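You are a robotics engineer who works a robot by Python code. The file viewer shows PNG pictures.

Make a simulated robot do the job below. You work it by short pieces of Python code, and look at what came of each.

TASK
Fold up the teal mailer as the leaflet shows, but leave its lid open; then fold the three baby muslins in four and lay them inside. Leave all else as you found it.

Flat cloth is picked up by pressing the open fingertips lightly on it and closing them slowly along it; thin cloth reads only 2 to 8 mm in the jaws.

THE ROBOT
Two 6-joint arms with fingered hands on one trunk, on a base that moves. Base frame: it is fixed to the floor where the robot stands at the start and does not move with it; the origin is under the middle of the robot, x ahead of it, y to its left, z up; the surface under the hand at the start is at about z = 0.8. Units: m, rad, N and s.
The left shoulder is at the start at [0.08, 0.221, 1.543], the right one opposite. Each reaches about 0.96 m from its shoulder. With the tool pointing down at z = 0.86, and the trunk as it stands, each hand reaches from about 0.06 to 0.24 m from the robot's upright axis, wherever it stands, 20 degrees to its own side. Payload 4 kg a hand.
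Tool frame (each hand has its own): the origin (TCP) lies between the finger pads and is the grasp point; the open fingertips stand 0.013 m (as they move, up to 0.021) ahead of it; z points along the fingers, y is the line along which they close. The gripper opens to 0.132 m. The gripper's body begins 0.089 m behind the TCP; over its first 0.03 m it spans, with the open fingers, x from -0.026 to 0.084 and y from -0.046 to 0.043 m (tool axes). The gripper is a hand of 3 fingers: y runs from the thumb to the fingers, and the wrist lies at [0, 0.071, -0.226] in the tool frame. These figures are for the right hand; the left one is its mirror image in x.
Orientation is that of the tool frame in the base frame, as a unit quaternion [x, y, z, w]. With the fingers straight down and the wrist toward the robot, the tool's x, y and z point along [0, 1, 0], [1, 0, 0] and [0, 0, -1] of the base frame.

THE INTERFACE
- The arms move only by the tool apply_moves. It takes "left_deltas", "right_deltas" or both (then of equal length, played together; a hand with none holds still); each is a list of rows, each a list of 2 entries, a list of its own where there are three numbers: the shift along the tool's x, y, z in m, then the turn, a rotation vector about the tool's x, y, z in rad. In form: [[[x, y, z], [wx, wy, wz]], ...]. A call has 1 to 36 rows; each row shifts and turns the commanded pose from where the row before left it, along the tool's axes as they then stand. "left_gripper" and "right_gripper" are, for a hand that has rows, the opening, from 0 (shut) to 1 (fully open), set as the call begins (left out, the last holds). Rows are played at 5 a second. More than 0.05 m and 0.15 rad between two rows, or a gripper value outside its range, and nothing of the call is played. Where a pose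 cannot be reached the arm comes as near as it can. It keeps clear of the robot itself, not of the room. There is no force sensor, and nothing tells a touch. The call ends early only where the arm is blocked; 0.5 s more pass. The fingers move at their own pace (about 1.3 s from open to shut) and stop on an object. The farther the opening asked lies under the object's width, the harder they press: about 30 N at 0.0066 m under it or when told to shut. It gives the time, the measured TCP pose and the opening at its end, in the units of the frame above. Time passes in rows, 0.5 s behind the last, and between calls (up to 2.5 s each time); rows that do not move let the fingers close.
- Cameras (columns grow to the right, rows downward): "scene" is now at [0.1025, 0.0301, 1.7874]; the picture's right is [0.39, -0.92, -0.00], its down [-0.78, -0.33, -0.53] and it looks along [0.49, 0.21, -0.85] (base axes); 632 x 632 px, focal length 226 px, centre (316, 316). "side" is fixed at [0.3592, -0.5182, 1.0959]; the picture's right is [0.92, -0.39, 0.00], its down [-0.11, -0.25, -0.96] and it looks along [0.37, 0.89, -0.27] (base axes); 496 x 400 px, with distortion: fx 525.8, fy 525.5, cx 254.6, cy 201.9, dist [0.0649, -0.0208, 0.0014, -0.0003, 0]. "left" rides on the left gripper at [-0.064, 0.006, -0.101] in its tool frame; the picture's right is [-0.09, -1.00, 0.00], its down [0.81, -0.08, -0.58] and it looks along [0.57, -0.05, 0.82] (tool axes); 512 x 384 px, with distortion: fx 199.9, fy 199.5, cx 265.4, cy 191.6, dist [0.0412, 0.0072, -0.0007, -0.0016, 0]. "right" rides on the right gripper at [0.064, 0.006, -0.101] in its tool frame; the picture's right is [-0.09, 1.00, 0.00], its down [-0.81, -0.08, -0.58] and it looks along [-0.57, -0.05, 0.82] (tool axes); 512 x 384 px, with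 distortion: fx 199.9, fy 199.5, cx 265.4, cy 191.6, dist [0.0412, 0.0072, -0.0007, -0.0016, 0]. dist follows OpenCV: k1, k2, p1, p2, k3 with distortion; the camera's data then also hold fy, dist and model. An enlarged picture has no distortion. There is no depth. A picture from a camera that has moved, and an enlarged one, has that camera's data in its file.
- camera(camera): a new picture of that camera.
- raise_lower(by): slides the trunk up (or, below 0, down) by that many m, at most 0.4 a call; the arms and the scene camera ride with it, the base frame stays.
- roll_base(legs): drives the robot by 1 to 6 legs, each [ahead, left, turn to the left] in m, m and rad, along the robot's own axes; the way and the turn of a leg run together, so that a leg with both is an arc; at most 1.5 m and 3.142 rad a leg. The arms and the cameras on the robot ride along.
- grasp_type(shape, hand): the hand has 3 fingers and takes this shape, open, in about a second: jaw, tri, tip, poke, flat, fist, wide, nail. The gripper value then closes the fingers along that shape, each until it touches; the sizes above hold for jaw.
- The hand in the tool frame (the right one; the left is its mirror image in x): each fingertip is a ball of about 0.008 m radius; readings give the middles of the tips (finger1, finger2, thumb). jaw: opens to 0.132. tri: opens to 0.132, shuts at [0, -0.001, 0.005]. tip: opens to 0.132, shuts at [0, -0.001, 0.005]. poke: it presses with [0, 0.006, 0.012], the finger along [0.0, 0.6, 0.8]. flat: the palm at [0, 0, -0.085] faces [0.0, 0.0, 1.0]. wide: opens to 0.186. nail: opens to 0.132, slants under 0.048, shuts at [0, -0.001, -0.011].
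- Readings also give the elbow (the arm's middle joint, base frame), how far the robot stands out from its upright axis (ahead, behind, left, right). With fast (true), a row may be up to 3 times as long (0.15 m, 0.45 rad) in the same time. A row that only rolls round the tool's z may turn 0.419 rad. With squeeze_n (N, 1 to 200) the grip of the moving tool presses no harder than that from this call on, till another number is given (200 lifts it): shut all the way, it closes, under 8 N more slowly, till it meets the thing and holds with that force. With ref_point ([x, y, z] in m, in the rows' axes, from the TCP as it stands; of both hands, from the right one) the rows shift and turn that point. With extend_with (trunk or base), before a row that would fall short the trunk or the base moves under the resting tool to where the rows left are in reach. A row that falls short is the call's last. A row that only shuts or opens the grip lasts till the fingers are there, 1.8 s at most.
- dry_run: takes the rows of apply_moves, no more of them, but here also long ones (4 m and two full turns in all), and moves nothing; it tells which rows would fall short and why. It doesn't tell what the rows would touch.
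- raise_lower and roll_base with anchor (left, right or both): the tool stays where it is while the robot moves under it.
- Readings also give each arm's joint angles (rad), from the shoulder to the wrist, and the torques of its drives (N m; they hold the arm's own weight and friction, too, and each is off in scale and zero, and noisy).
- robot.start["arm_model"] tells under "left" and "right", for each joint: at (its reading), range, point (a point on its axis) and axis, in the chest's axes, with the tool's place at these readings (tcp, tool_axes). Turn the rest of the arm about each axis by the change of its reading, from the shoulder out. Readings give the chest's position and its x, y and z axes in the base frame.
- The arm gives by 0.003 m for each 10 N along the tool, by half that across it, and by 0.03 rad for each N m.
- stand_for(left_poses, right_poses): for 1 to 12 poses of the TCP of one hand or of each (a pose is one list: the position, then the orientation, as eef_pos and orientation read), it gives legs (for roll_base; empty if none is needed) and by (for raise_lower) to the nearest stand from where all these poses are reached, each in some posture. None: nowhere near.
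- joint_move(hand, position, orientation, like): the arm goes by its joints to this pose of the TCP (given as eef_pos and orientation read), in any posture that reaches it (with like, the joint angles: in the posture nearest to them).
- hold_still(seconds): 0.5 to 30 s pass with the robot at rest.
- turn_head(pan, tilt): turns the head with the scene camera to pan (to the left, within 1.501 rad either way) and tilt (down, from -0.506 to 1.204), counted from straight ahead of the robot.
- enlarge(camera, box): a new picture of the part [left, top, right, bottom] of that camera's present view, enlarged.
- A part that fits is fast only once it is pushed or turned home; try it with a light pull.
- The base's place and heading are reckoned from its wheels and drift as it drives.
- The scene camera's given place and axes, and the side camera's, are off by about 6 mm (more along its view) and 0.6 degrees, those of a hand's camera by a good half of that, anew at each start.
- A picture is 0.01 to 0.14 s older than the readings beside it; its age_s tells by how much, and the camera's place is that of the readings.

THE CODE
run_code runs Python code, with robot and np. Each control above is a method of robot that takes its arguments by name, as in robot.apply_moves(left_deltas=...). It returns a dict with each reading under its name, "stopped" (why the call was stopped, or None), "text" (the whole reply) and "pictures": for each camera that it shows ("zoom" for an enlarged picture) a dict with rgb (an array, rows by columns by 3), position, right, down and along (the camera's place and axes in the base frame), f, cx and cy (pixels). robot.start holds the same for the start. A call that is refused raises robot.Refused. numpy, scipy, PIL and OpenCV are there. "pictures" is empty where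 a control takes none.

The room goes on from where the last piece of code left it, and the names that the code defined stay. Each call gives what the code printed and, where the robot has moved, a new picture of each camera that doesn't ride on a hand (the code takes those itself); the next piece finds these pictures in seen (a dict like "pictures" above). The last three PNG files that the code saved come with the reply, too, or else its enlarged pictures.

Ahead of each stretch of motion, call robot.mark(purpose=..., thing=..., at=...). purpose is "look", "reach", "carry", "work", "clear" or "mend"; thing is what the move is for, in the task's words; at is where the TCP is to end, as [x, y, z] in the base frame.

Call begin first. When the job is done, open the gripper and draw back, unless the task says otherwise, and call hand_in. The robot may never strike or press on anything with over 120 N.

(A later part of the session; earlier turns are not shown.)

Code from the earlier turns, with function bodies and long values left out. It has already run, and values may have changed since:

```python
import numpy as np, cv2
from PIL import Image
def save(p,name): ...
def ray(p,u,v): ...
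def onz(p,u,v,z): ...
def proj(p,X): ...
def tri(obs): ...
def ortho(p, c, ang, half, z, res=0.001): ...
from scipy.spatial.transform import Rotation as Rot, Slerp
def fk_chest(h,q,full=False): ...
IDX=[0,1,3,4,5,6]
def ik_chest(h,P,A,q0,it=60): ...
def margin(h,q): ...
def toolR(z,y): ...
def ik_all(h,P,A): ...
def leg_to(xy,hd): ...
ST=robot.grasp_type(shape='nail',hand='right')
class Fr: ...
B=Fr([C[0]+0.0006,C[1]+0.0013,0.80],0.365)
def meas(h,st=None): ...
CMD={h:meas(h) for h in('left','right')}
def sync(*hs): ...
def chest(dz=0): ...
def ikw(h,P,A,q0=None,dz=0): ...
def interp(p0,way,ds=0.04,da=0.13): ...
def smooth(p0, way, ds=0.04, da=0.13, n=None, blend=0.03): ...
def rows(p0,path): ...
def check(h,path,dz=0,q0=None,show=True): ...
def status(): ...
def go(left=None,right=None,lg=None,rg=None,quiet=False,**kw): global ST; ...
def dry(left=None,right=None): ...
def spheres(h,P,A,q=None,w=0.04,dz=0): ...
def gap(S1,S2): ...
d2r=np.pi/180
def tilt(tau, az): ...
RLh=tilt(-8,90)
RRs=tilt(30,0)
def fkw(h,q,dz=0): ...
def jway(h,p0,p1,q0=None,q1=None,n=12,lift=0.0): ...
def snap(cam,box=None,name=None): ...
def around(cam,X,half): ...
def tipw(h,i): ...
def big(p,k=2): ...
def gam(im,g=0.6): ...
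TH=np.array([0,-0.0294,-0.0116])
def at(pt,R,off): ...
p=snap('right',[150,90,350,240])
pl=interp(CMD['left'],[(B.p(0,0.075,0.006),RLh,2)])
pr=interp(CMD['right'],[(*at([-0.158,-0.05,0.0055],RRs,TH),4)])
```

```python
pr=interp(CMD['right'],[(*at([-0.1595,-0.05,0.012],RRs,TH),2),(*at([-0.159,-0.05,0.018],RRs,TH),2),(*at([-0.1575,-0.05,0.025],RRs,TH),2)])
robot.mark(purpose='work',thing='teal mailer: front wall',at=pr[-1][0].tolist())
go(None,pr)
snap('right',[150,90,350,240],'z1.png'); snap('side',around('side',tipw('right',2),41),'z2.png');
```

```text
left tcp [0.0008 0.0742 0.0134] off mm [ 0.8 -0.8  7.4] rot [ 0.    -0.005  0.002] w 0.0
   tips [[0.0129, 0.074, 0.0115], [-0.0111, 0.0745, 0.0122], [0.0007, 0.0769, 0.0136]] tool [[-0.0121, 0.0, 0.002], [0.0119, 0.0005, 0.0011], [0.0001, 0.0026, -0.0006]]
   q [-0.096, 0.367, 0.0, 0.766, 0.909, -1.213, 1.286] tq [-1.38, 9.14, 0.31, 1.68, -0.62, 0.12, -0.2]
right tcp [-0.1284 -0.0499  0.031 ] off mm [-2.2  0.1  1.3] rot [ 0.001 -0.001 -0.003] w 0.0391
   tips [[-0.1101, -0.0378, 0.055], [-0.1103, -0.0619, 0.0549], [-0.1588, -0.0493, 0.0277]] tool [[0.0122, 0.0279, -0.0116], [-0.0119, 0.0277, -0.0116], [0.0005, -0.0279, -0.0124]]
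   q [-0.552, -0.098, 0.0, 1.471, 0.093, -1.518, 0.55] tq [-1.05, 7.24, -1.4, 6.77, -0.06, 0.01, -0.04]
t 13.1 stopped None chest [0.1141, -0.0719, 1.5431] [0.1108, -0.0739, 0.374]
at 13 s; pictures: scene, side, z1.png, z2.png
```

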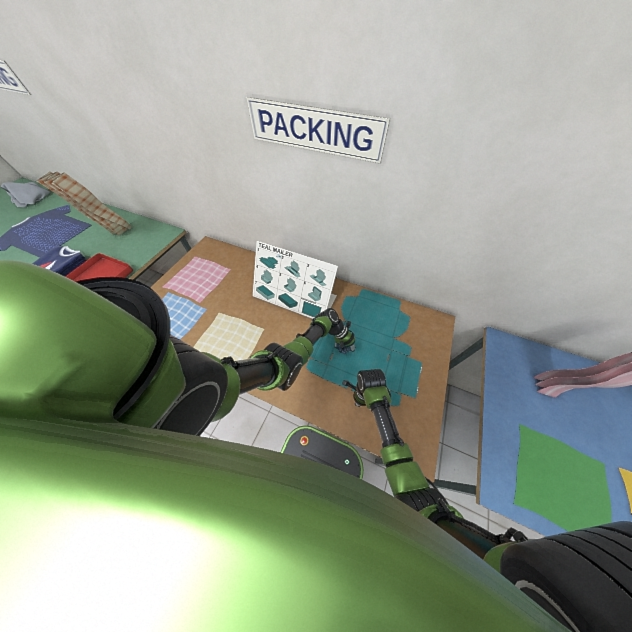

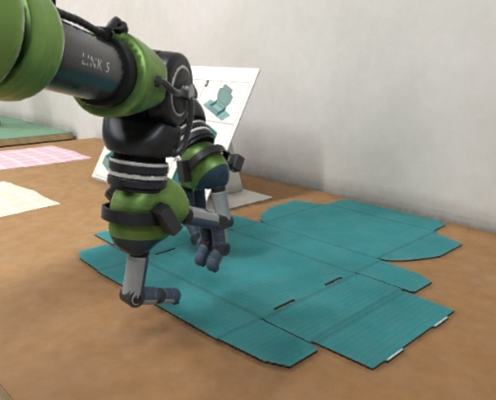

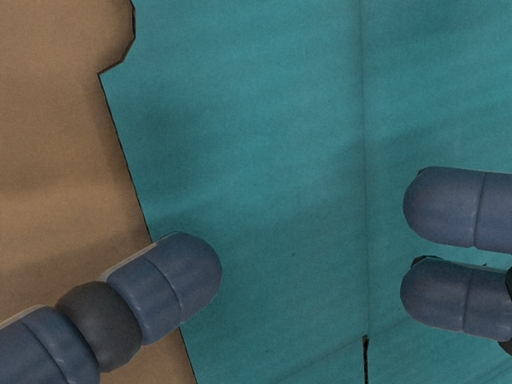

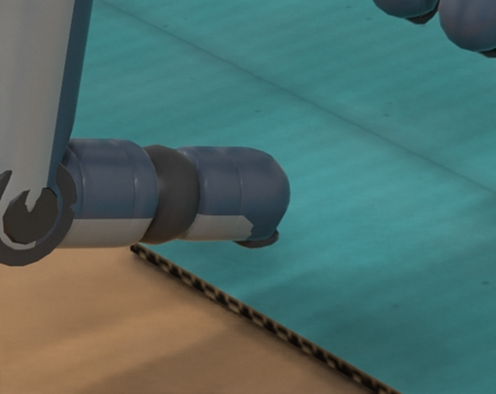

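```python
snap('side',[230,300,400,390],'z1.png'); snap('side',[60,200,220,330],'z2.png')
p=snap('scene',[290,280,430,420]); Image.fromarray(ortho(p,B.p(0,0,0),B.a,(0.2,0.3),0.804,0.0005)).save('z3.png')
p=snap('right',[150,90,350,240])
print([B.inv(onz(p,u,v,0.803)).round(4) for u,v in((101,74),(150,235),(198,383),(361,50),(368,330))])
```

```text
[array([-0.155 , -0.0115,  0.003 ]), array([-0.1549, -0.0519,  0.003 ]), array([-0.154 , -0.1085,  0.003 ]), array([-0.0876, -0.02  ,  0.003 ]), array([-0.087 , -0.1225,  0.003 ])]
at 13 s; pictures: z1.png, z2.png, z3.png
```

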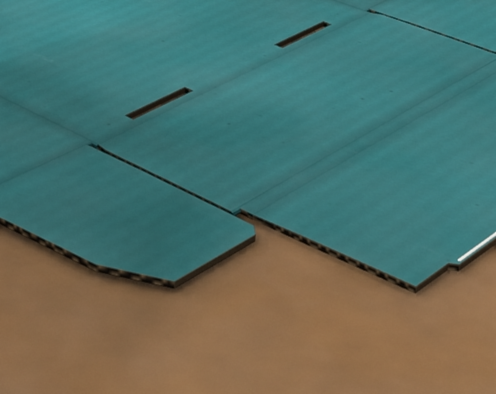

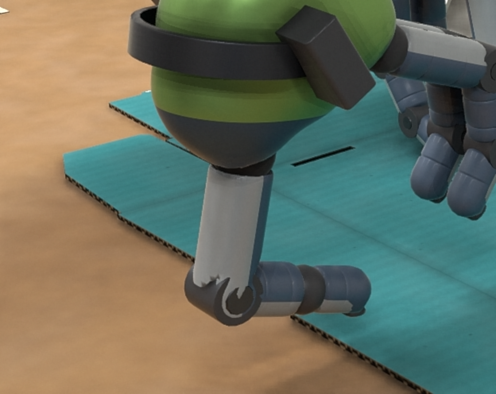

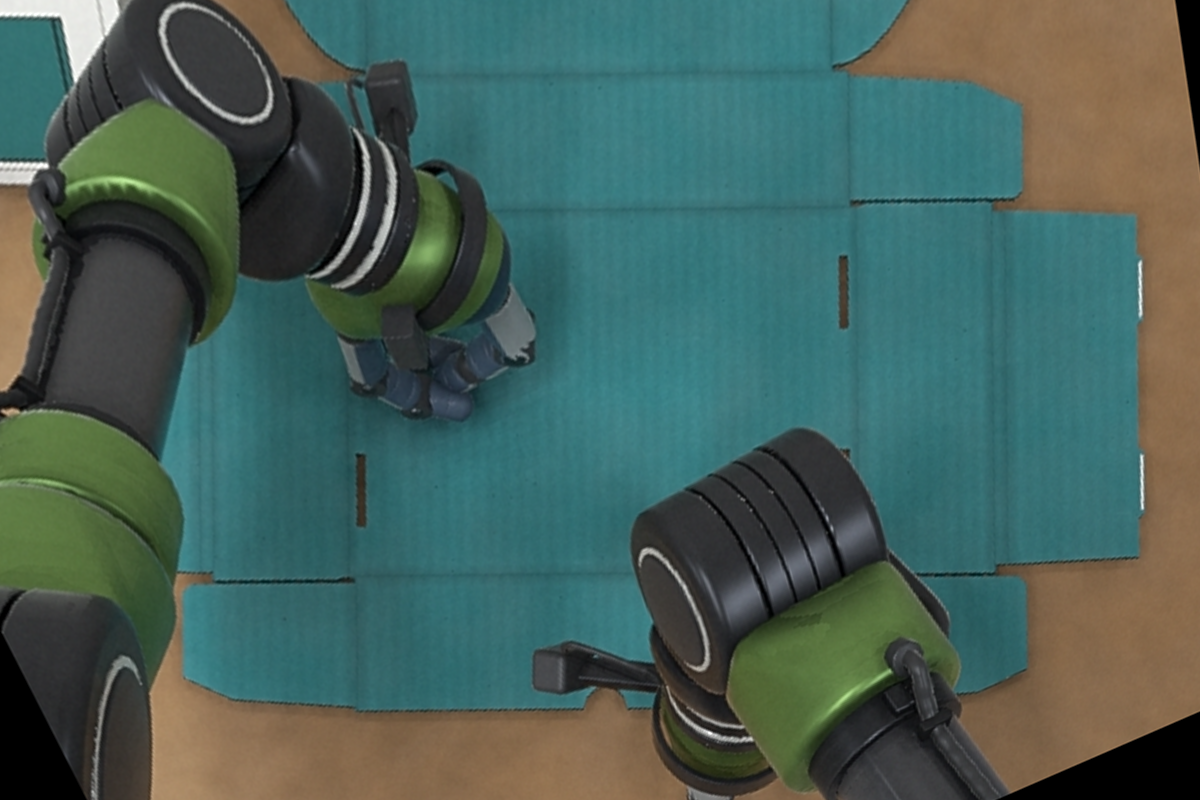

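```python
B=Fr(B.p(0.0028,-0.001,0),B.a+0.011)
RL0=tilt(0,90); R18=tilt(18,0)
pl=smooth(CMD['left'],[(B.p(-0.002,0.076,0.034),RLh),(B.p(0.012,0.02,0.034),RL0),(B.p(0.012,0.02,0.028),RL0)],ds=0.02,blend=0.008); ql=check('left',pl)
pr=smooth(CMD['right'],[at([-0.172,-0.03,0.024],R18,TH),at([-0.172,-0.03,0.014],R18,TH)],n=len(pl),blend=0.008); qr=check('right',pr)
print([round(gap(spheres('left',*a,qa,0.1),spheres('right',*b,qb)),3) for a,b,qa,qb in zip(pl,pr,ql,qr)])
for tau,pt in((18,[-0.165,-0.03,0.01]),(5,[-0.155,-0.03,0.035]),(0,[-0.14,-0.03,0.055]),(40,[-0.068,-0.03,0.052])):
    P,A=at(pt,tilt(tau,0),TH); q,e=ikw('right',P,A,qr[-1]); print(tau,q[IDX].round(2),round(e,4),gap(spheres('left',*pl[-1],ql[-1],0.1),spheres('right',P,A,q)))
```

```text
left rows 6 err 0.0000 margin 0.69 jump 0.12 q end [-0.26  0.45  0.72  0.77 -1.1   1.5 ]
right rows 6 err 0.0000 margin 0.34 jump 0.05 q end [-0.53  0.04  1.27  0.19 -1.65  0.51]
[np.float64(0.098), np.float64(0.098), np.float64(0.097), np.float64(0.08), np.float64(0.058), np.float64(0.054)]
18 [-0.52  0.07  1.23  0.19 -1.64  0.5 ] 0.0 0.052475748322810045
5 [-0.45  0.22  1.08  0.26 -1.85  0.45] 0.0 0.025767291535351983
0 [-0.42  0.31  0.99  0.28 -1.94  0.43] 0.0 0.012441383260671207
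40 [-0.51  0.05  1.36  0.   -1.42  0.51] 0.0 0.008395628041867442
at 13 s; pictures: none, as the robot has not moved
```

```python
pl=smooth(CMD['left'],[(B.p(-0.002,0.076,0.034),RLh),(B.p(0.018,0.025,0.034),RL0),(B.p(0.018,0.025,0.026),RL0)],ds=0.015,blend=0.008)
pr=smooth(CMD['right'],[at([-0.172,-0.03,0.024],R18,TH),at([-0.171,-0.03,0.012],R18,TH)],n=len(pl),blend=0.008)
robot.mark(purpose='mend',thing='teal mailer: hold the base wider, nail to the front wall',at=pr[-1][0].tolist())
go(pl,pr,lg=0.8)
snap('right',[150,90,350,240],'z1.png'); snap('side',around('side',tipw('right',2),41),'z2.png'); snap('left',None,'z3.png');
```

```text
left tcp [0.0164 0.0242 0.0273] off mm [-1.6 -0.8  1.3] rot [0.    0.002 0.   ] w 0.1066
   tips [[0.0287, 0.0849, 0.0223], [0.0048, 0.0851, 0.0223], [0.0159, -0.0374, 0.0227]] tool [[-0.0123, 0.0607, 0.005], [0.0116, 0.0609, 0.005], [0.0005, -0.0616, 0.0046]]
   q [-0.258, 0.438, 0.0, 0.74, 0.766, -1.108, 1.501] tq [-0.12, 17.47, 0.09, 5.73, 0.49, 0.03, -0.25]
right tcp [-0.1413 -0.0306  0.0117] off mm [-1.9 -0.6  1.6] rot [-0.004 -0.005 -0.005] w 0.0394
   tips [[-0.1184, -0.0184, 0.0314], [-0.1187, -0.0425, 0.0314], [-0.1723, -0.0304, 0.0141]] tool [[0.0122, 0.0279, -0.0116], [-0.0119, 0.0277, -0.0116], [0.0, -0.0286, -0.012]]
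   q [-0.538, 0.026, 0.0, 1.299, 0.188, -1.653, 0.524] tq [-0.98, 10.2, -1.34, 5.88, 0.07, -0.17, -0.11]
t 15.3 stopped None chest [0.1161, -0.0712, 1.543] [0.1107, -0.0739, 0.374]
at 15 s; pictures: scene, side, z1.png, z2.png, z3.png
```

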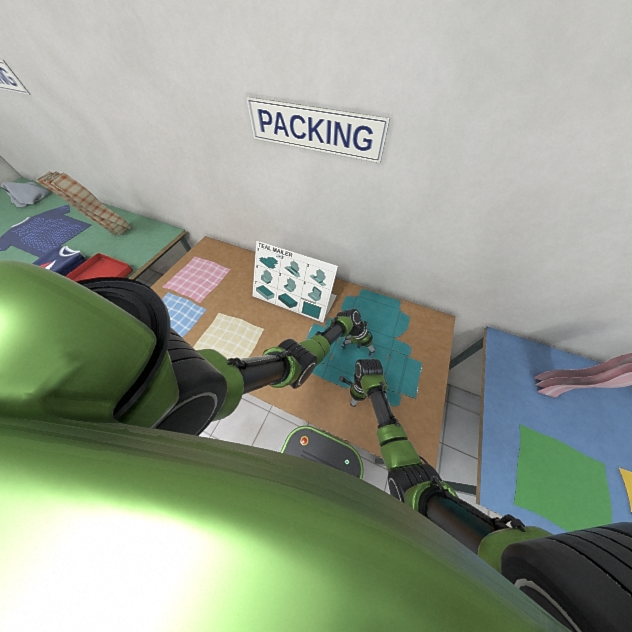

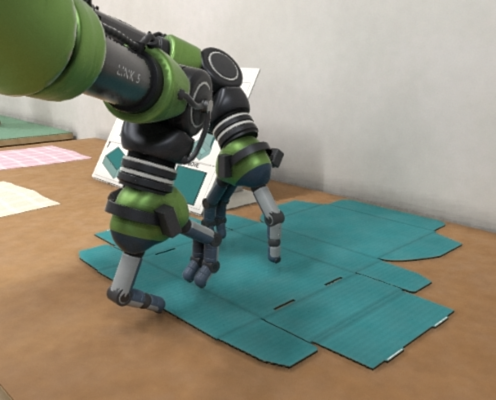

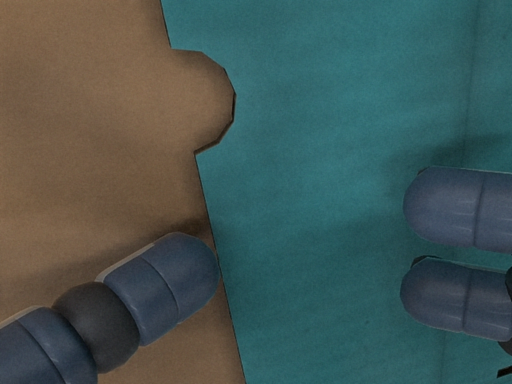

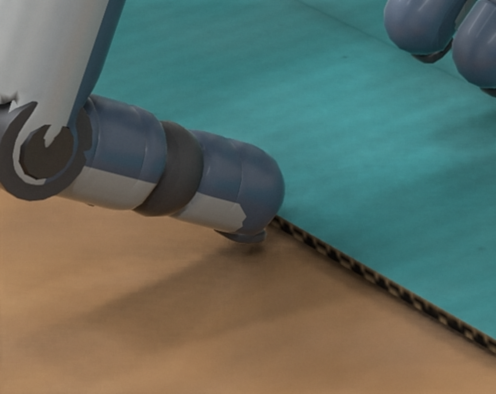

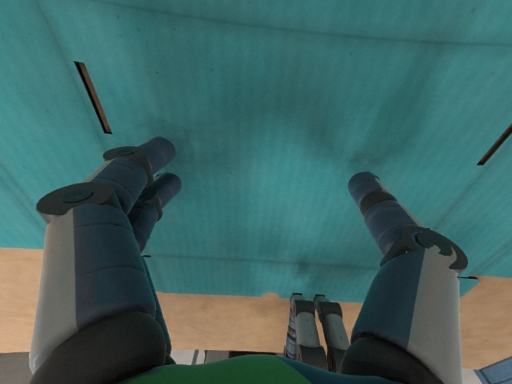

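```python
pl=interp(CMD['left'],[(B.p(0.018,0.025,0.007),RL0,3)])
pr=interp(CMD['right'],[(*at([-0.170,-0.03,0.005],R18,TH),3),(*at([-0.154,-0.03,0.005],R18,TH),5)])
robot.mark(purpose='work',thing='teal mailer: front wall',at=pr[-1][0].tolist())
go(pl,pr)
snap('right',[150,90,350,240],'z1.png'); p=snap('side',around('side',tipw('right',2),41)); Image.fromarray(gam(big(p,2))).save('z2.png')
```

```text
left tcp [0.0183 0.0243 0.0158] off mm [ 0.3 -0.7  8.8] rot [ 0.009 -0.004  0.002] w 0.106
   tips [[0.0303, 0.0866, 0.0111], [0.0058, 0.0862, 0.0116], [0.0179, -0.0372, 0.0106]] tool [[-0.0121, 0.0622, 0.0053], [0.0124, 0.0618, 0.0047], [0.0005, -0.0616, 0.0046]]
   q [-0.26, 0.503, 0.0, 0.588, 0.791, -1.04, 1.438] tq [-1.36, 9.64, 0.05, 1.19, -0.37, 0.26, -0.44]
right tcp [-0.1308 -0.0303  0.009 ] off mm [-8.4 -0.3  5.9] rot [ 0.     0.018 -0.002] w 0.0418
   tips [[-0.1075, -0.0182, 0.0282], [-0.1077, -0.0423, 0.0282], [-0.1637, -0.03, 0.0102]] tool [[0.0122, 0.0279, -0.0116], [-0.0119, 0.0277, -0.0116], [0.0003, -0.0311, -0.0108]]
   q [-0.511, 0.077, 0.0, 1.223, 0.194, -1.655, 0.492] tq [1.45, 13.08, -1.58, 5.36, -1.33, 2.74, -0.12]
t 17.5 stopped None chest [0.1108, -0.0732, 1.5432] [0.1107, -0.0739, 0.374]
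at 18 s; pictures: scene, side, z1.png, z2.png
```

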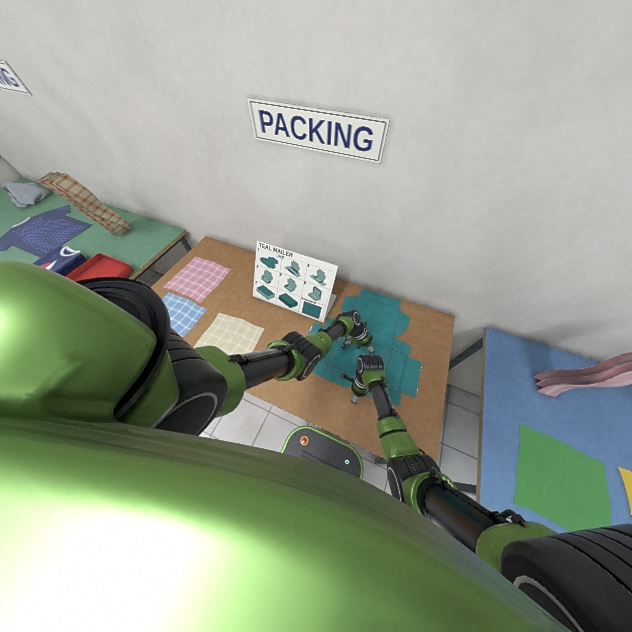

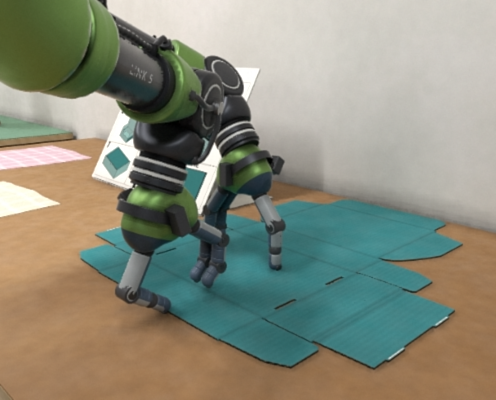

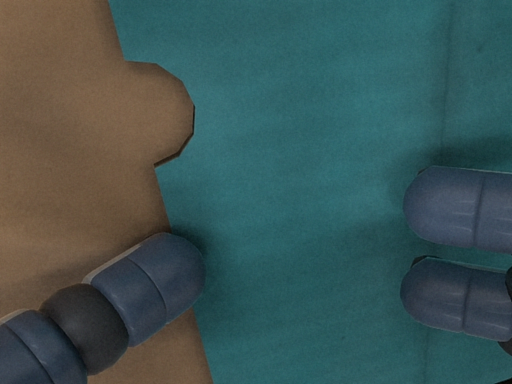

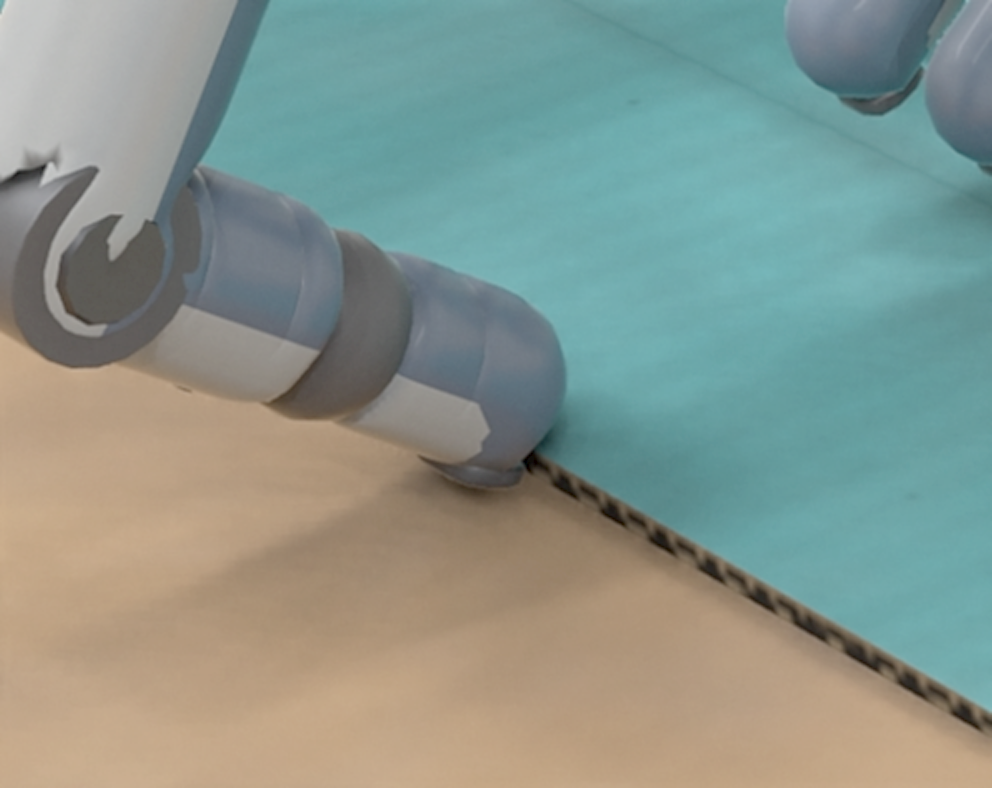

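```python
pr=interp(CMD['right'],[(*at([-0.1535,-0.03,0.011],R18,TH),3),(*at([-0.1525,-0.03,0.017],R18,TH),3)])
go(None,pr)
snap('right',[150,90,350,240],'z1.png'); p=snap('side',around('side',tipw('right',2),41)); Image.fromarray(gam(big(p,2))).save('z2.png')
```

```text
left tcp [0.0207 0.024  0.0168] off mm [ 2.7 -1.   9.8] rot [ 0.003 -0.005  0.   ] w 0.1017
   tips [[0.0327, 0.0832, 0.0119], [0.0094, 0.0818, 0.0116], [0.0212, -0.0332, 0.0128]] tool [[-0.012, 0.0592, 0.0051], [0.0113, 0.0578, 0.0053], [-0.0004, -0.0572, 0.0038]]
   q [-0.257, 0.501, 0.0, 0.595, 0.796, -1.045, 1.435] tq [-1.16, 7.41, 0.0, -0.59, -0.36, -0.07, -0.23]
right tcp [-0.1278 -0.031   0.0148] off mm [-6.9 -1.  -0.3] rot [-0.002  0.007 -0.003] w 0.0397
   tips [[-0.1047, -0.0188, 0.0343], [-0.105, -0.0429, 0.0343], [-0.1598, -0.0305, 0.0161]] tool [[0.0122, 0.0279, -0.0116], [-0.0119, 0.0277, -0.0116], [0.0004, -0.0301, -0.0109]]
   q [-0.513, 0.068, 0.0, 1.257, 0.187, -1.669, 0.497] tq [0.54, 15.77, -1.61, 9.3, -0.81, 1.63, -0.11]
t 19.4 stopped None chest [0.1126, -0.0724, 1.5431] [0.1107, -0.0739, 0.374]
at 19 s; pictures: scene, side, z1.png, z2.png
```

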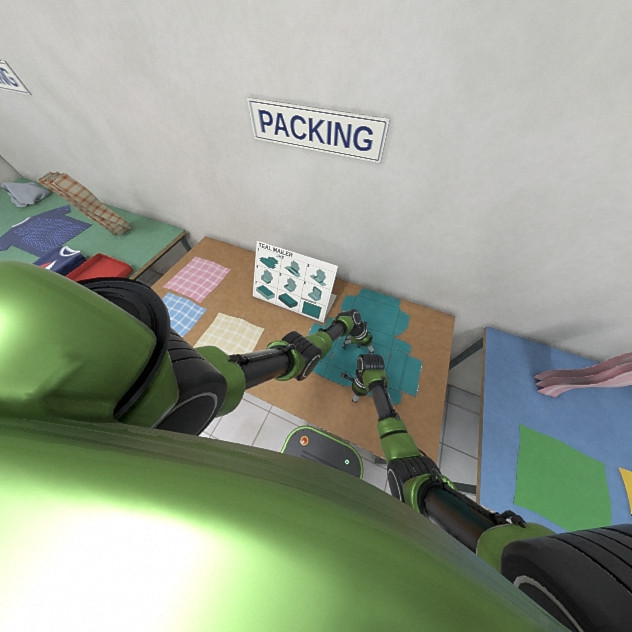

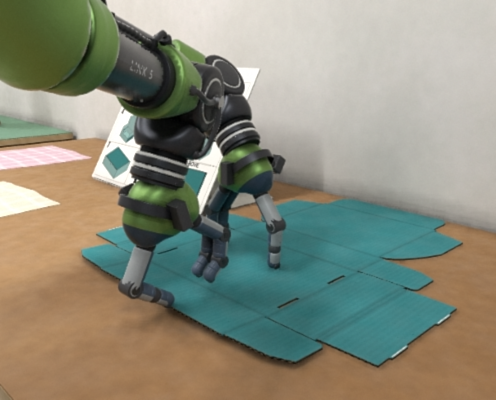

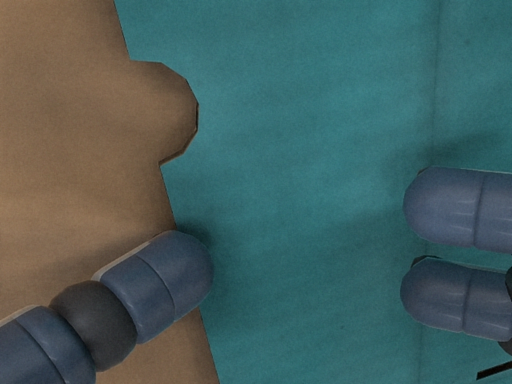

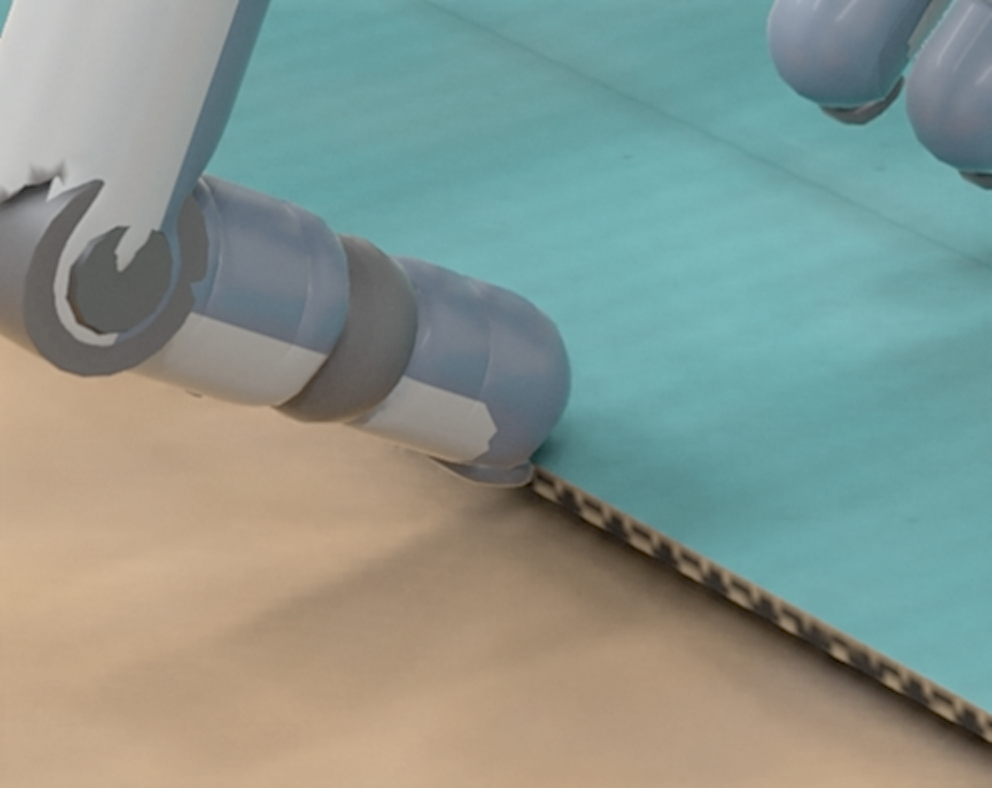

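```python
def force(h,tq,tq0,pt=None,q=None):
    q=np.array(ST[h+'_joint angles'] if q is None else q); c,R=chest(); p,a,pts,axs=fk_chest(h,q,True)
    if pt is not None: p=R.T@(pt-c)
    J=np.array([np.cross(axs[i],p-pts[i]) for i in IDX]); w=np.array([1/0.6,1/0.8,1/0.5,1/0.25,1/0.25,1/0.15])
    d=(np.array(tq)-np.array(tq0))[IDX]
    F=np.linalg.lstsq(J*w[:,None],d*w,rcond=None)[0]
    return (R@F)@B.R
print('right exerts',force('right',ST['right_joint torques'],[-0.5,10.9,-1.34,5.9,0.07,-0.1,-0.11],tipw('right',2)))
print('right before',force('right',[1.45,13.08,-1.58,5.36,-1.33,2.74,-0.12],[-0.5,10.9,-1.34,5.9,0.07,-0.1,-0.11],tipw('right',2)))
print('left exerts',force('left',ST['left_joint torques'],[-0.5,17.6,0.09,5.5,0.49,0.03,-0.25]))
snap('side',[230,280,480,390],'z1.png'); snap('side',[60,200,220,330],'z2.png'); snap('left',None,'z3.png');
```

```text
right exerts [7.8763 0.296  1.5766]
right before [ 11.5919   0.5152 -14.3828]
left exerts [ -0.6981  -1.2391 -19.1313]
at 19 s; pictures: z1.png, z2.png, z3.png
```

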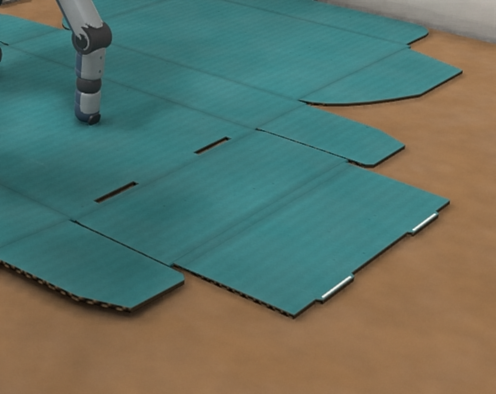

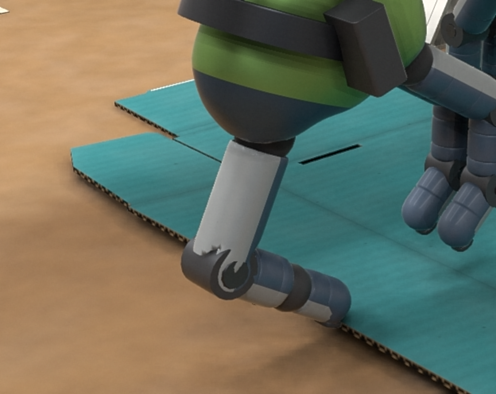

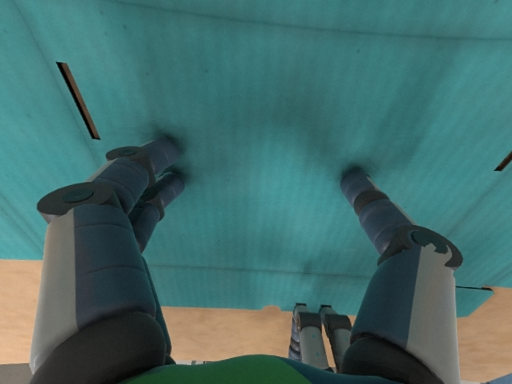

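```python
def nailarc(phi,cx=-0.0872,r=0.0685):
    c,s=np.cos(phi*d2r),np.sin(phi*d2r)
    return cx-r*c-0.0045+0.002+0.0055*c, 0.0015+r*s+0.009-0.0005-0.004*s+0.001*c
print(nailarc(4.5))
pr=[]
for phi in (8,12,17,22,28,34,40,45,50):
    x,z=nailarc(phi); pr.append(at([x,-0.03,z],R18,TH))
qr=check('right',pr); print(gap(spheres('left',*meas('left'),ST['left_joint angles'],0.1),spheres('right',*pr[-1],qr[-1])))
robot.mark(purpose='work',thing='teal mailer: front wall',at=pr[-1][0].tolist())
go(None,pr)
print('right exerts',force('right',ST['right_joint torques'],[-0.5,10.9,-1.34,5.9,0.07,-0.1,-0.11],tipw('right',2)))
snap('right',None,'z1.png'); p=snap('side',around('side',tipw('right',2),60)); Image.fromarray(gam(big(p,2))).save('z2.png')
```

```text
(np.float64(-0.15250579202518708), np.float64(0.016057529008179125))
right rows 9 err 0.0000 margin 0.22 jump 0.02 q end [-0.48  0.11  1.33  0.18 -1.79  0.48]
0.03434597160909725
left tcp [0.021  0.0238 0.0162] off mm [ 3.  -1.2  9.2] rot [ 0.007 -0.003  0.   ] w 0.1008
   tips [[0.0326, 0.0841, 0.0124], [0.0099, 0.0832, 0.0117], [0.0208, -0.0353, 0.0111]] tool [[-0.0116, 0.0603, 0.0043], [0.0111, 0.0594, 0.0049], [0.0002, -0.0591, 0.0047]]
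   q [-0.258, 0.499, 0.0, 0.599, 0.791, -1.045, 1.438] tq [-1.0, 6.87, -0.01, 0.18, -0.55, 0.07, -0.21]
right tcp [-0.1016 -0.0302  0.0595] off mm [-3.  -0.2  1.4] rot [ 0.001 -0.001 -0.003] w 0.0397
   tips [[-0.0787, -0.0181, 0.0792], [-0.0789, -0.0422, 0.0791], [-0.1332, -0.0304, 0.0617]] tool [[0.0122, 0.0279, -0.0116], [-0.0119, 0.0277, -0.0116], [-0.0002, -0.0293, -0.0119]]
   q [-0.485, 0.089, 0.0, 1.367, 0.18, -1.794, 0.494] tq [-0.07, 11.81, -0.84, 6.61, -0.01, -0.28, -0.15]
t 21.6 stopped None chest [0.114, -0.0721, 1.5431] [0.1107, -0.0739, 0.374]
right exerts [-0.0699 -0.6385  2.783 ]
at 22 s; pictures: scene, side, z1.png, z2.png
```

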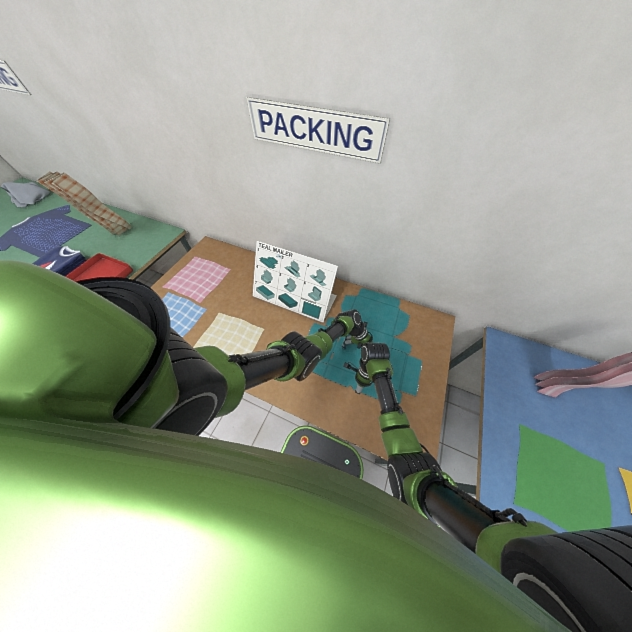

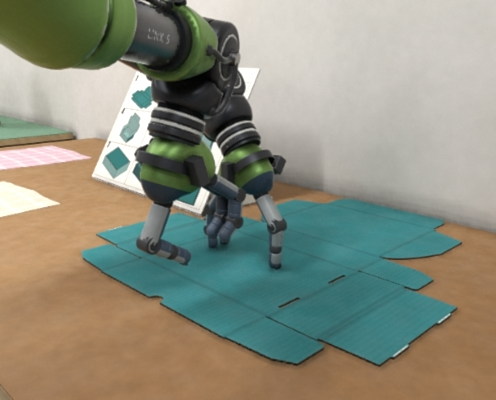

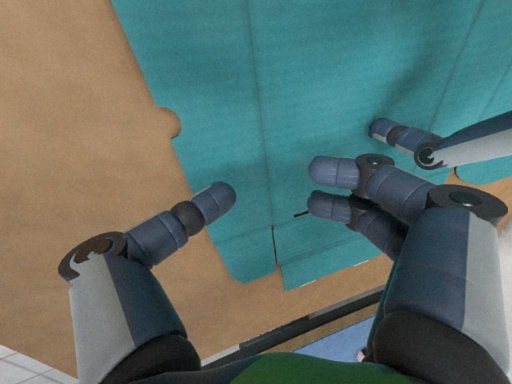

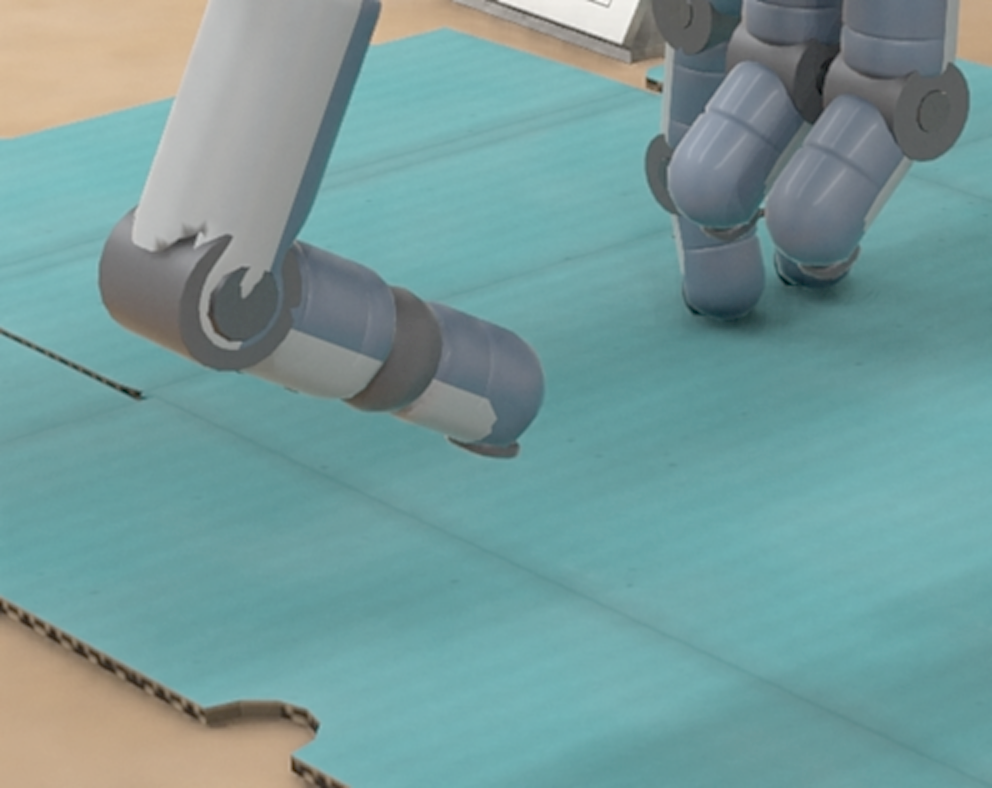

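```python
snap('side',[230,280,480,390],'z1.png'); snap('side',[60,200,220,330],'z2.png')
p=snap('scene',[290,280,430,420]); Image.fromarray(ortho(p,B.p(0,0,0),B.a,(0.2,0.3),0.804,0.0005)).save('z3.png')
```

```text
at 22 s; pictures: z1.png, z2.png, z3.png
```

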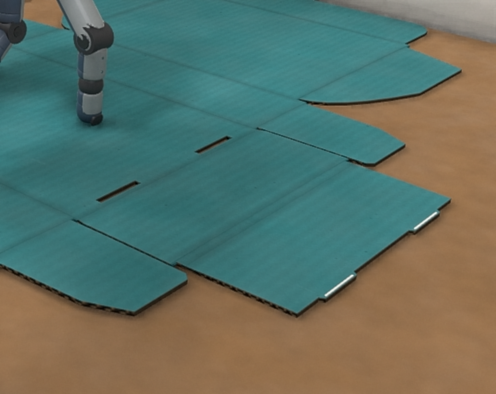

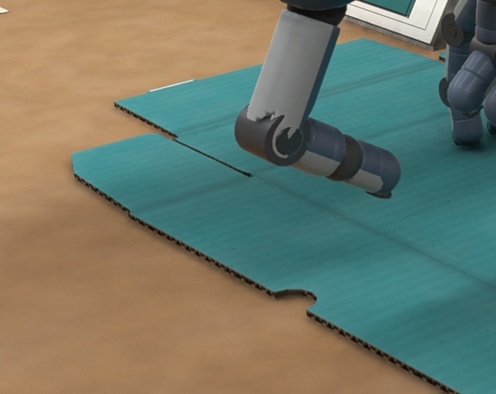

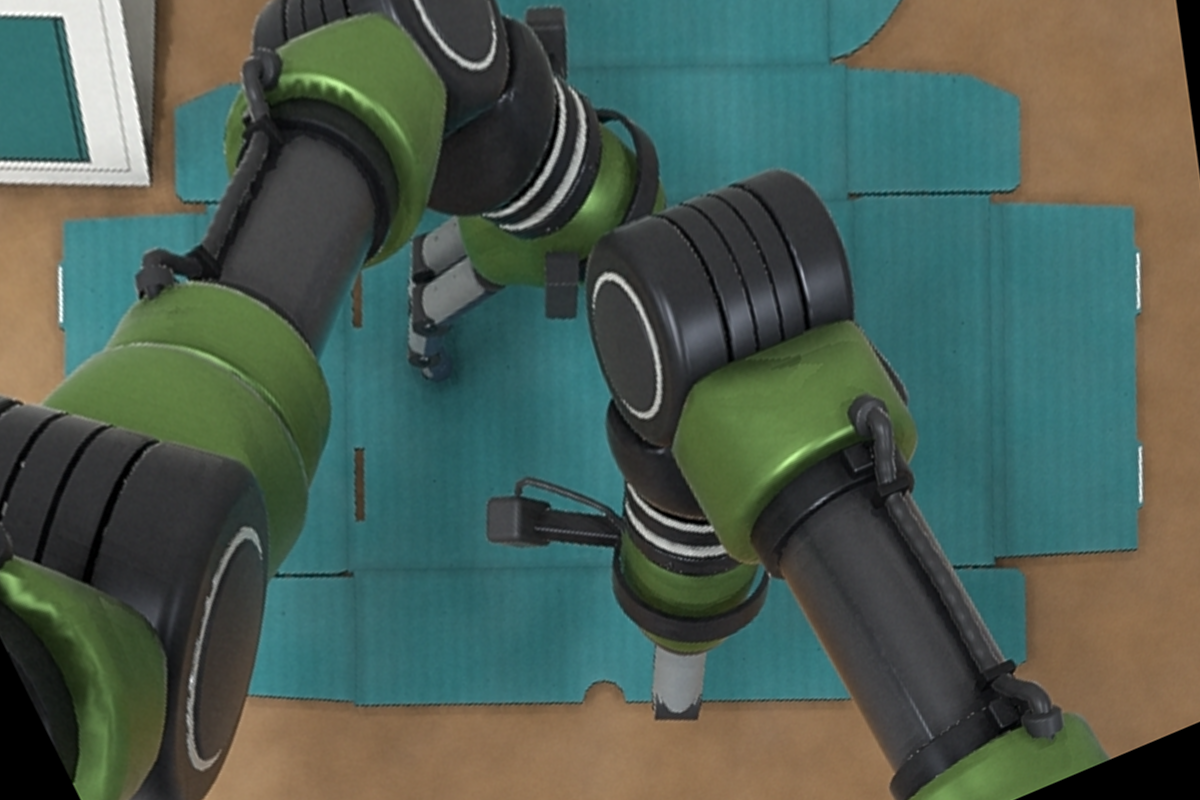

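```python
p=snap('scene')
for uv in ((300,419),(380,452),(260,402)): print(B.inv(onz(p,*uv,0.8)).round(3))
Image.fromarray(ortho(p,B.p(-0.1,0,0),B.a,(0.55,0.7),0.8,0.001)).save('z1.png')
robot.mark(purpose='carry',thing='teal mailer: slide it to the table edge',at=B.p(-0.19,0.025,0.016).tolist())
go([(B.p(0.018,0.025,0.011),RL0)],None,quiet=True)
print('left exerts',force('left',ST['left_joint torques'],[-0.5,17.6,0.09,5.5,0.49,0.03,-0.25]))
base0=np.array(ST['robot x, y, heading'])
def rebase(b0,hs=('left','right')):
    b1=np.array(ST['robot x, y, heading']); Rz=Rot.from_euler('z',b1[2]-b0[2]).as_matrix()
    for h in hs:
        P,A=CMD[h]; CMD[h]=(np.r_[b1[:2],0]+Rz@(P-np.r_[b0[:2],0]),Rz@A)
ST=robot.roll_base(legs=[[-0.135,0,0]]); rebase(base0); status()
print('left exerts',force('left',ST['left_joint torques'],[-0.5,17.6,0.09,5.5,0.49,0.03,-0.25]))
p=snap('scene',[270,270,430,430]); Image.fromarray(ortho(p,B.p(-0.135,0,0),B.a,(0.3,0.3),0.804,0.0005)).save('z2.png')
```

```text
[-0.343  0.144  0.   ]
[-0.33 -0.18  0.  ]
[-0.349  0.325  0.   ]
left exerts [-3.9893  0.8086 -6.3425]
left tcp [-0.114   0.0262  0.0158] off mm [1.8 5.6 4.8] rot [ 0.008 -0.002  0.005] w 0.1066
   tips [[-0.1021, 0.0887, 0.0112], [-0.1253, 0.0878, 0.0106], [-0.1131, -0.037, 0.0111]] tool [[-0.0119, 0.0624, 0.0051], [0.0113, 0.0615, 0.0057], [-0.0008, -0.0633, 0.0042]]
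   q [-0.26, 0.483, 0.0, 0.627, 0.785, -1.054, 1.45] tq [-1.23, 12.36, 0.0, 2.41, 0.07, -0.21, -0.1]
right tcp [-0.2339 -0.0286  0.0592] off mm [-1.1  5.2  1.1] rot [0.    0.    0.001] w 0.0397
   tips [[-0.2109, -0.0165, 0.0788], [-0.2111, -0.0406, 0.0788], [-0.2654, -0.0286, 0.0615]] tool [[0.0122, 0.0279, -0.0116], [-0.0119, 0.0277, -0.0116], [-0.0002, -0.0293, -0.0119]]
   q [-0.485, 0.089, 0.0, 1.368, 0.18, -1.794, 0.494] tq [-0.69, 10.65, -1.56, 6.68, 0.05, -0.24, -0.07]
t 24.5 stopped None chest [-0.0089, -0.1191, 1.543] [-0.0132, -0.1245, 0.369]
left exerts [-1.3809 -0.6341 -8.5595]
at 24 s; pictures: scene, side, z1.png, z2.png
```

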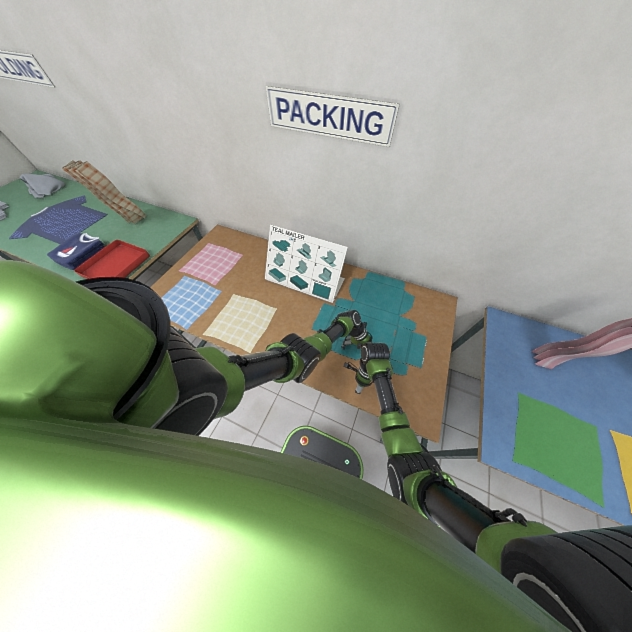

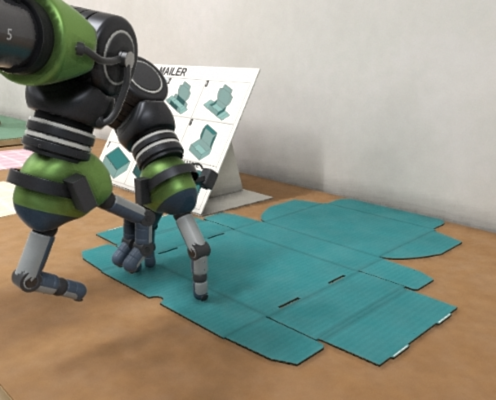

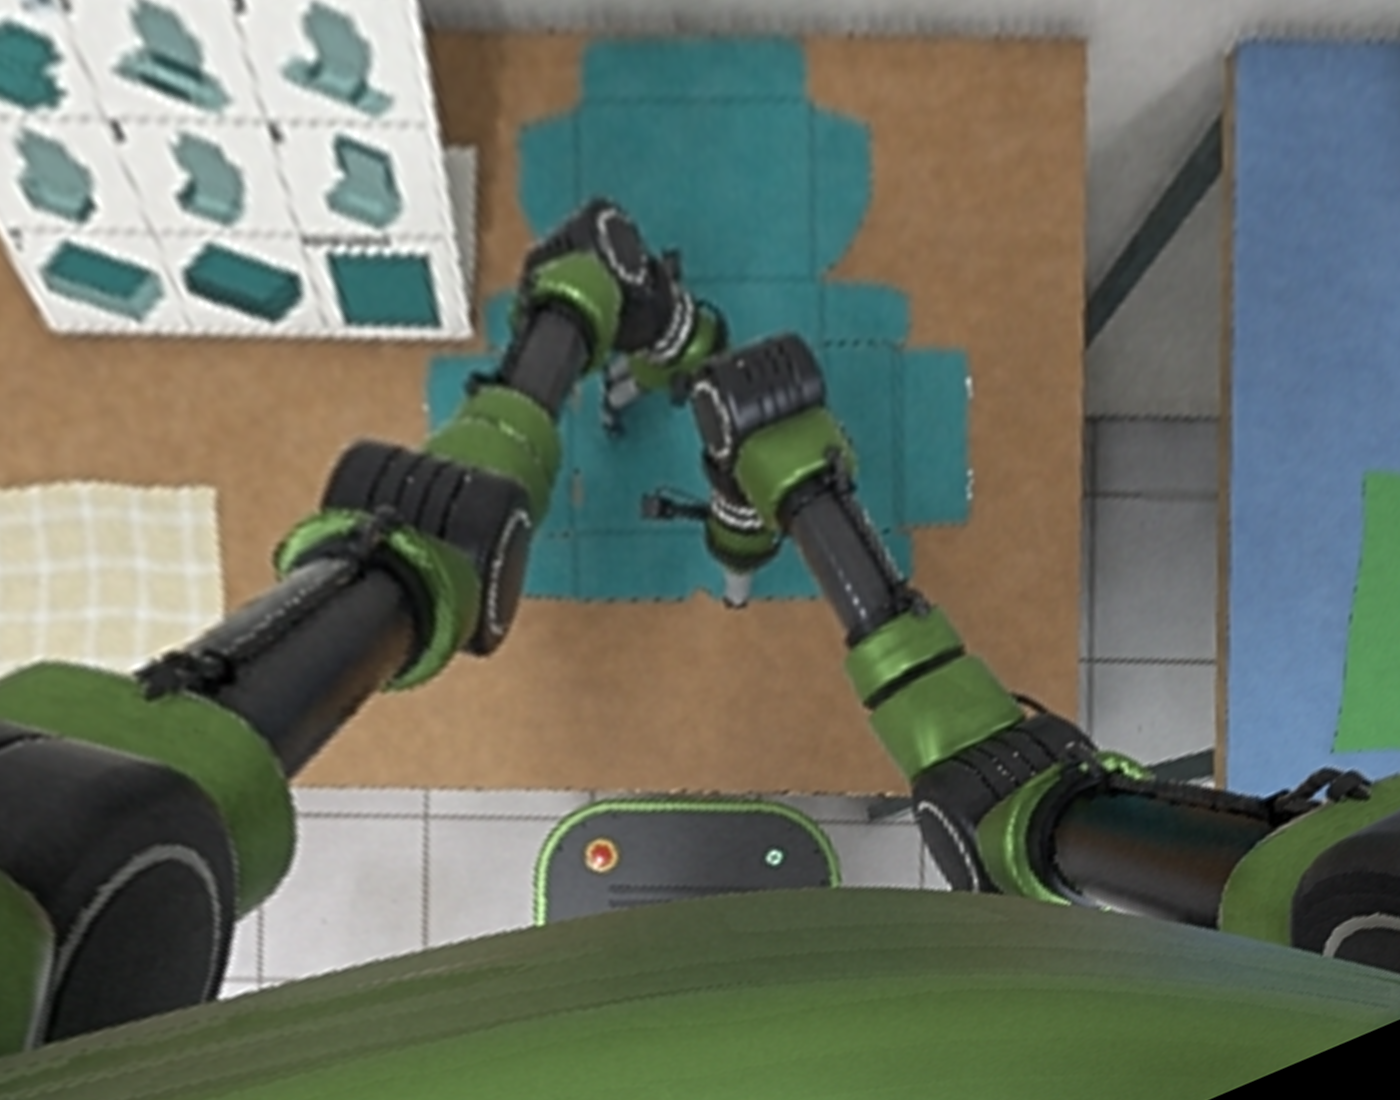

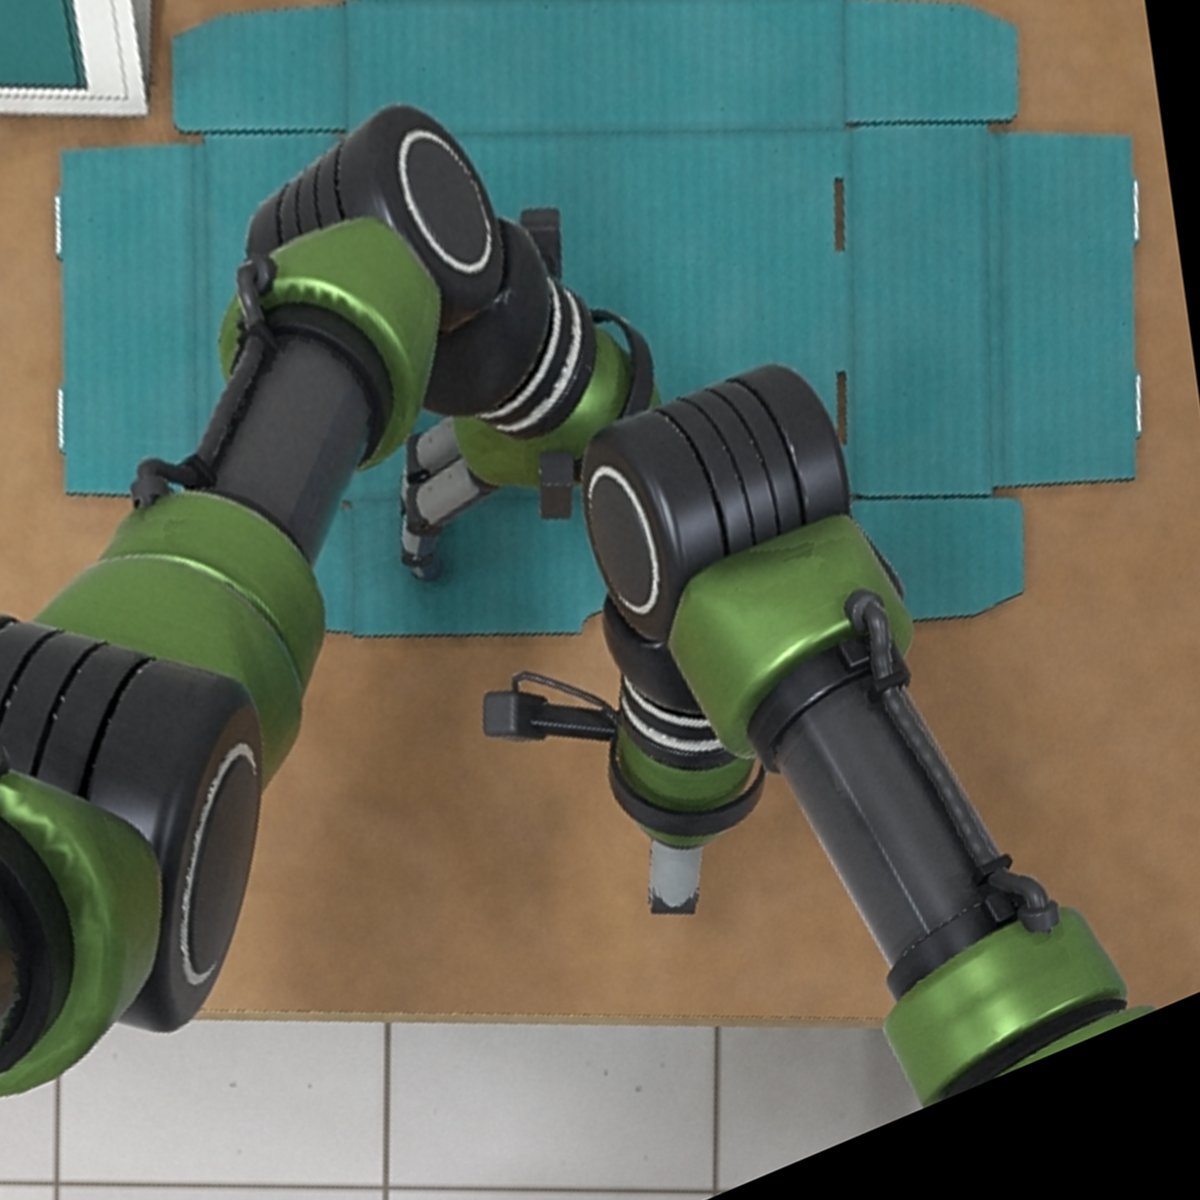

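```python
for h in CMD: CMD[h]=(CMD[h][0]+B.R@[0,0.005,0],CMD[h][1])
T=Fr(B.o,B.a)   # fixed table frame; B follows the box
R40=tilt(40,0); TH2=np.array([0,-0.0325,-0.0116])
x0=B.inv(CMD['left'][0]); print(x0)
pl=[(B.p(x0[0],x0[1],0.012),RL0)]*3+[(B.p(x0[0],x0[1],0.009),RL0)]*2
pl+=smooth(pl[-1],[(B.p(x0[0]-0.18,x0[1],0.009),RL0)],ds=0.022)
pr=smooth(CMD['right'],[at([-0.33,-0.07,0.05],tilt(32,0),TH2),at([-0.40,-0.085,0.035],R40,TH2),at([-0.40,-0.085,0.0],R40,TH2)],n=10,blend=0.02)
ql=check('left',pl); qr=check('right',pr)
pr2=pr+[pr[-1]]*(len(pl)-len(pr)); qr2=qr+[qr[-1]]*(len(pl)-len(pr))
print([round(float(gap(spheres('left',*a,qa,0.13),spheres('right',*b,qb))),3) for a,b,qa,qb in zip(pl,pr2,ql,qr2)])
dry(pl,pr)
```

```text
[-0.1158  0.0256  0.011 ]
left rows 15 err 0.0000 margin 0.47 jump 0.15 q end [-0.4  -0.07  1.36  0.73 -1.1   1.69]
right rows 10 err 0.0000 margin 0.24 jump 0.10 q end [-0.76 -0.41  1.63  0.   -1.22  0.75]
[0.046, 0.067, 0.087, 0.111, 0.129, 0.14, 0.146, 0.153, 0.144, 0.123, 0.104, 0.085, 0.066, 0.047, 0.039]
every row is in reach
left fingertips at the last pose, as now bent (base frame): [[0.326, 0.102, 0.809], [0.304, 0.093, 0.809], [0.362, -0.018, 0.809]]
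right fingertips at the last pose, as now bent (base frame): [[0.318, -0.073, 0.84], [0.327, -0.096, 0.84], [0.281, -0.101, 0.804]]
at 24 s; pictures: scene, side
```

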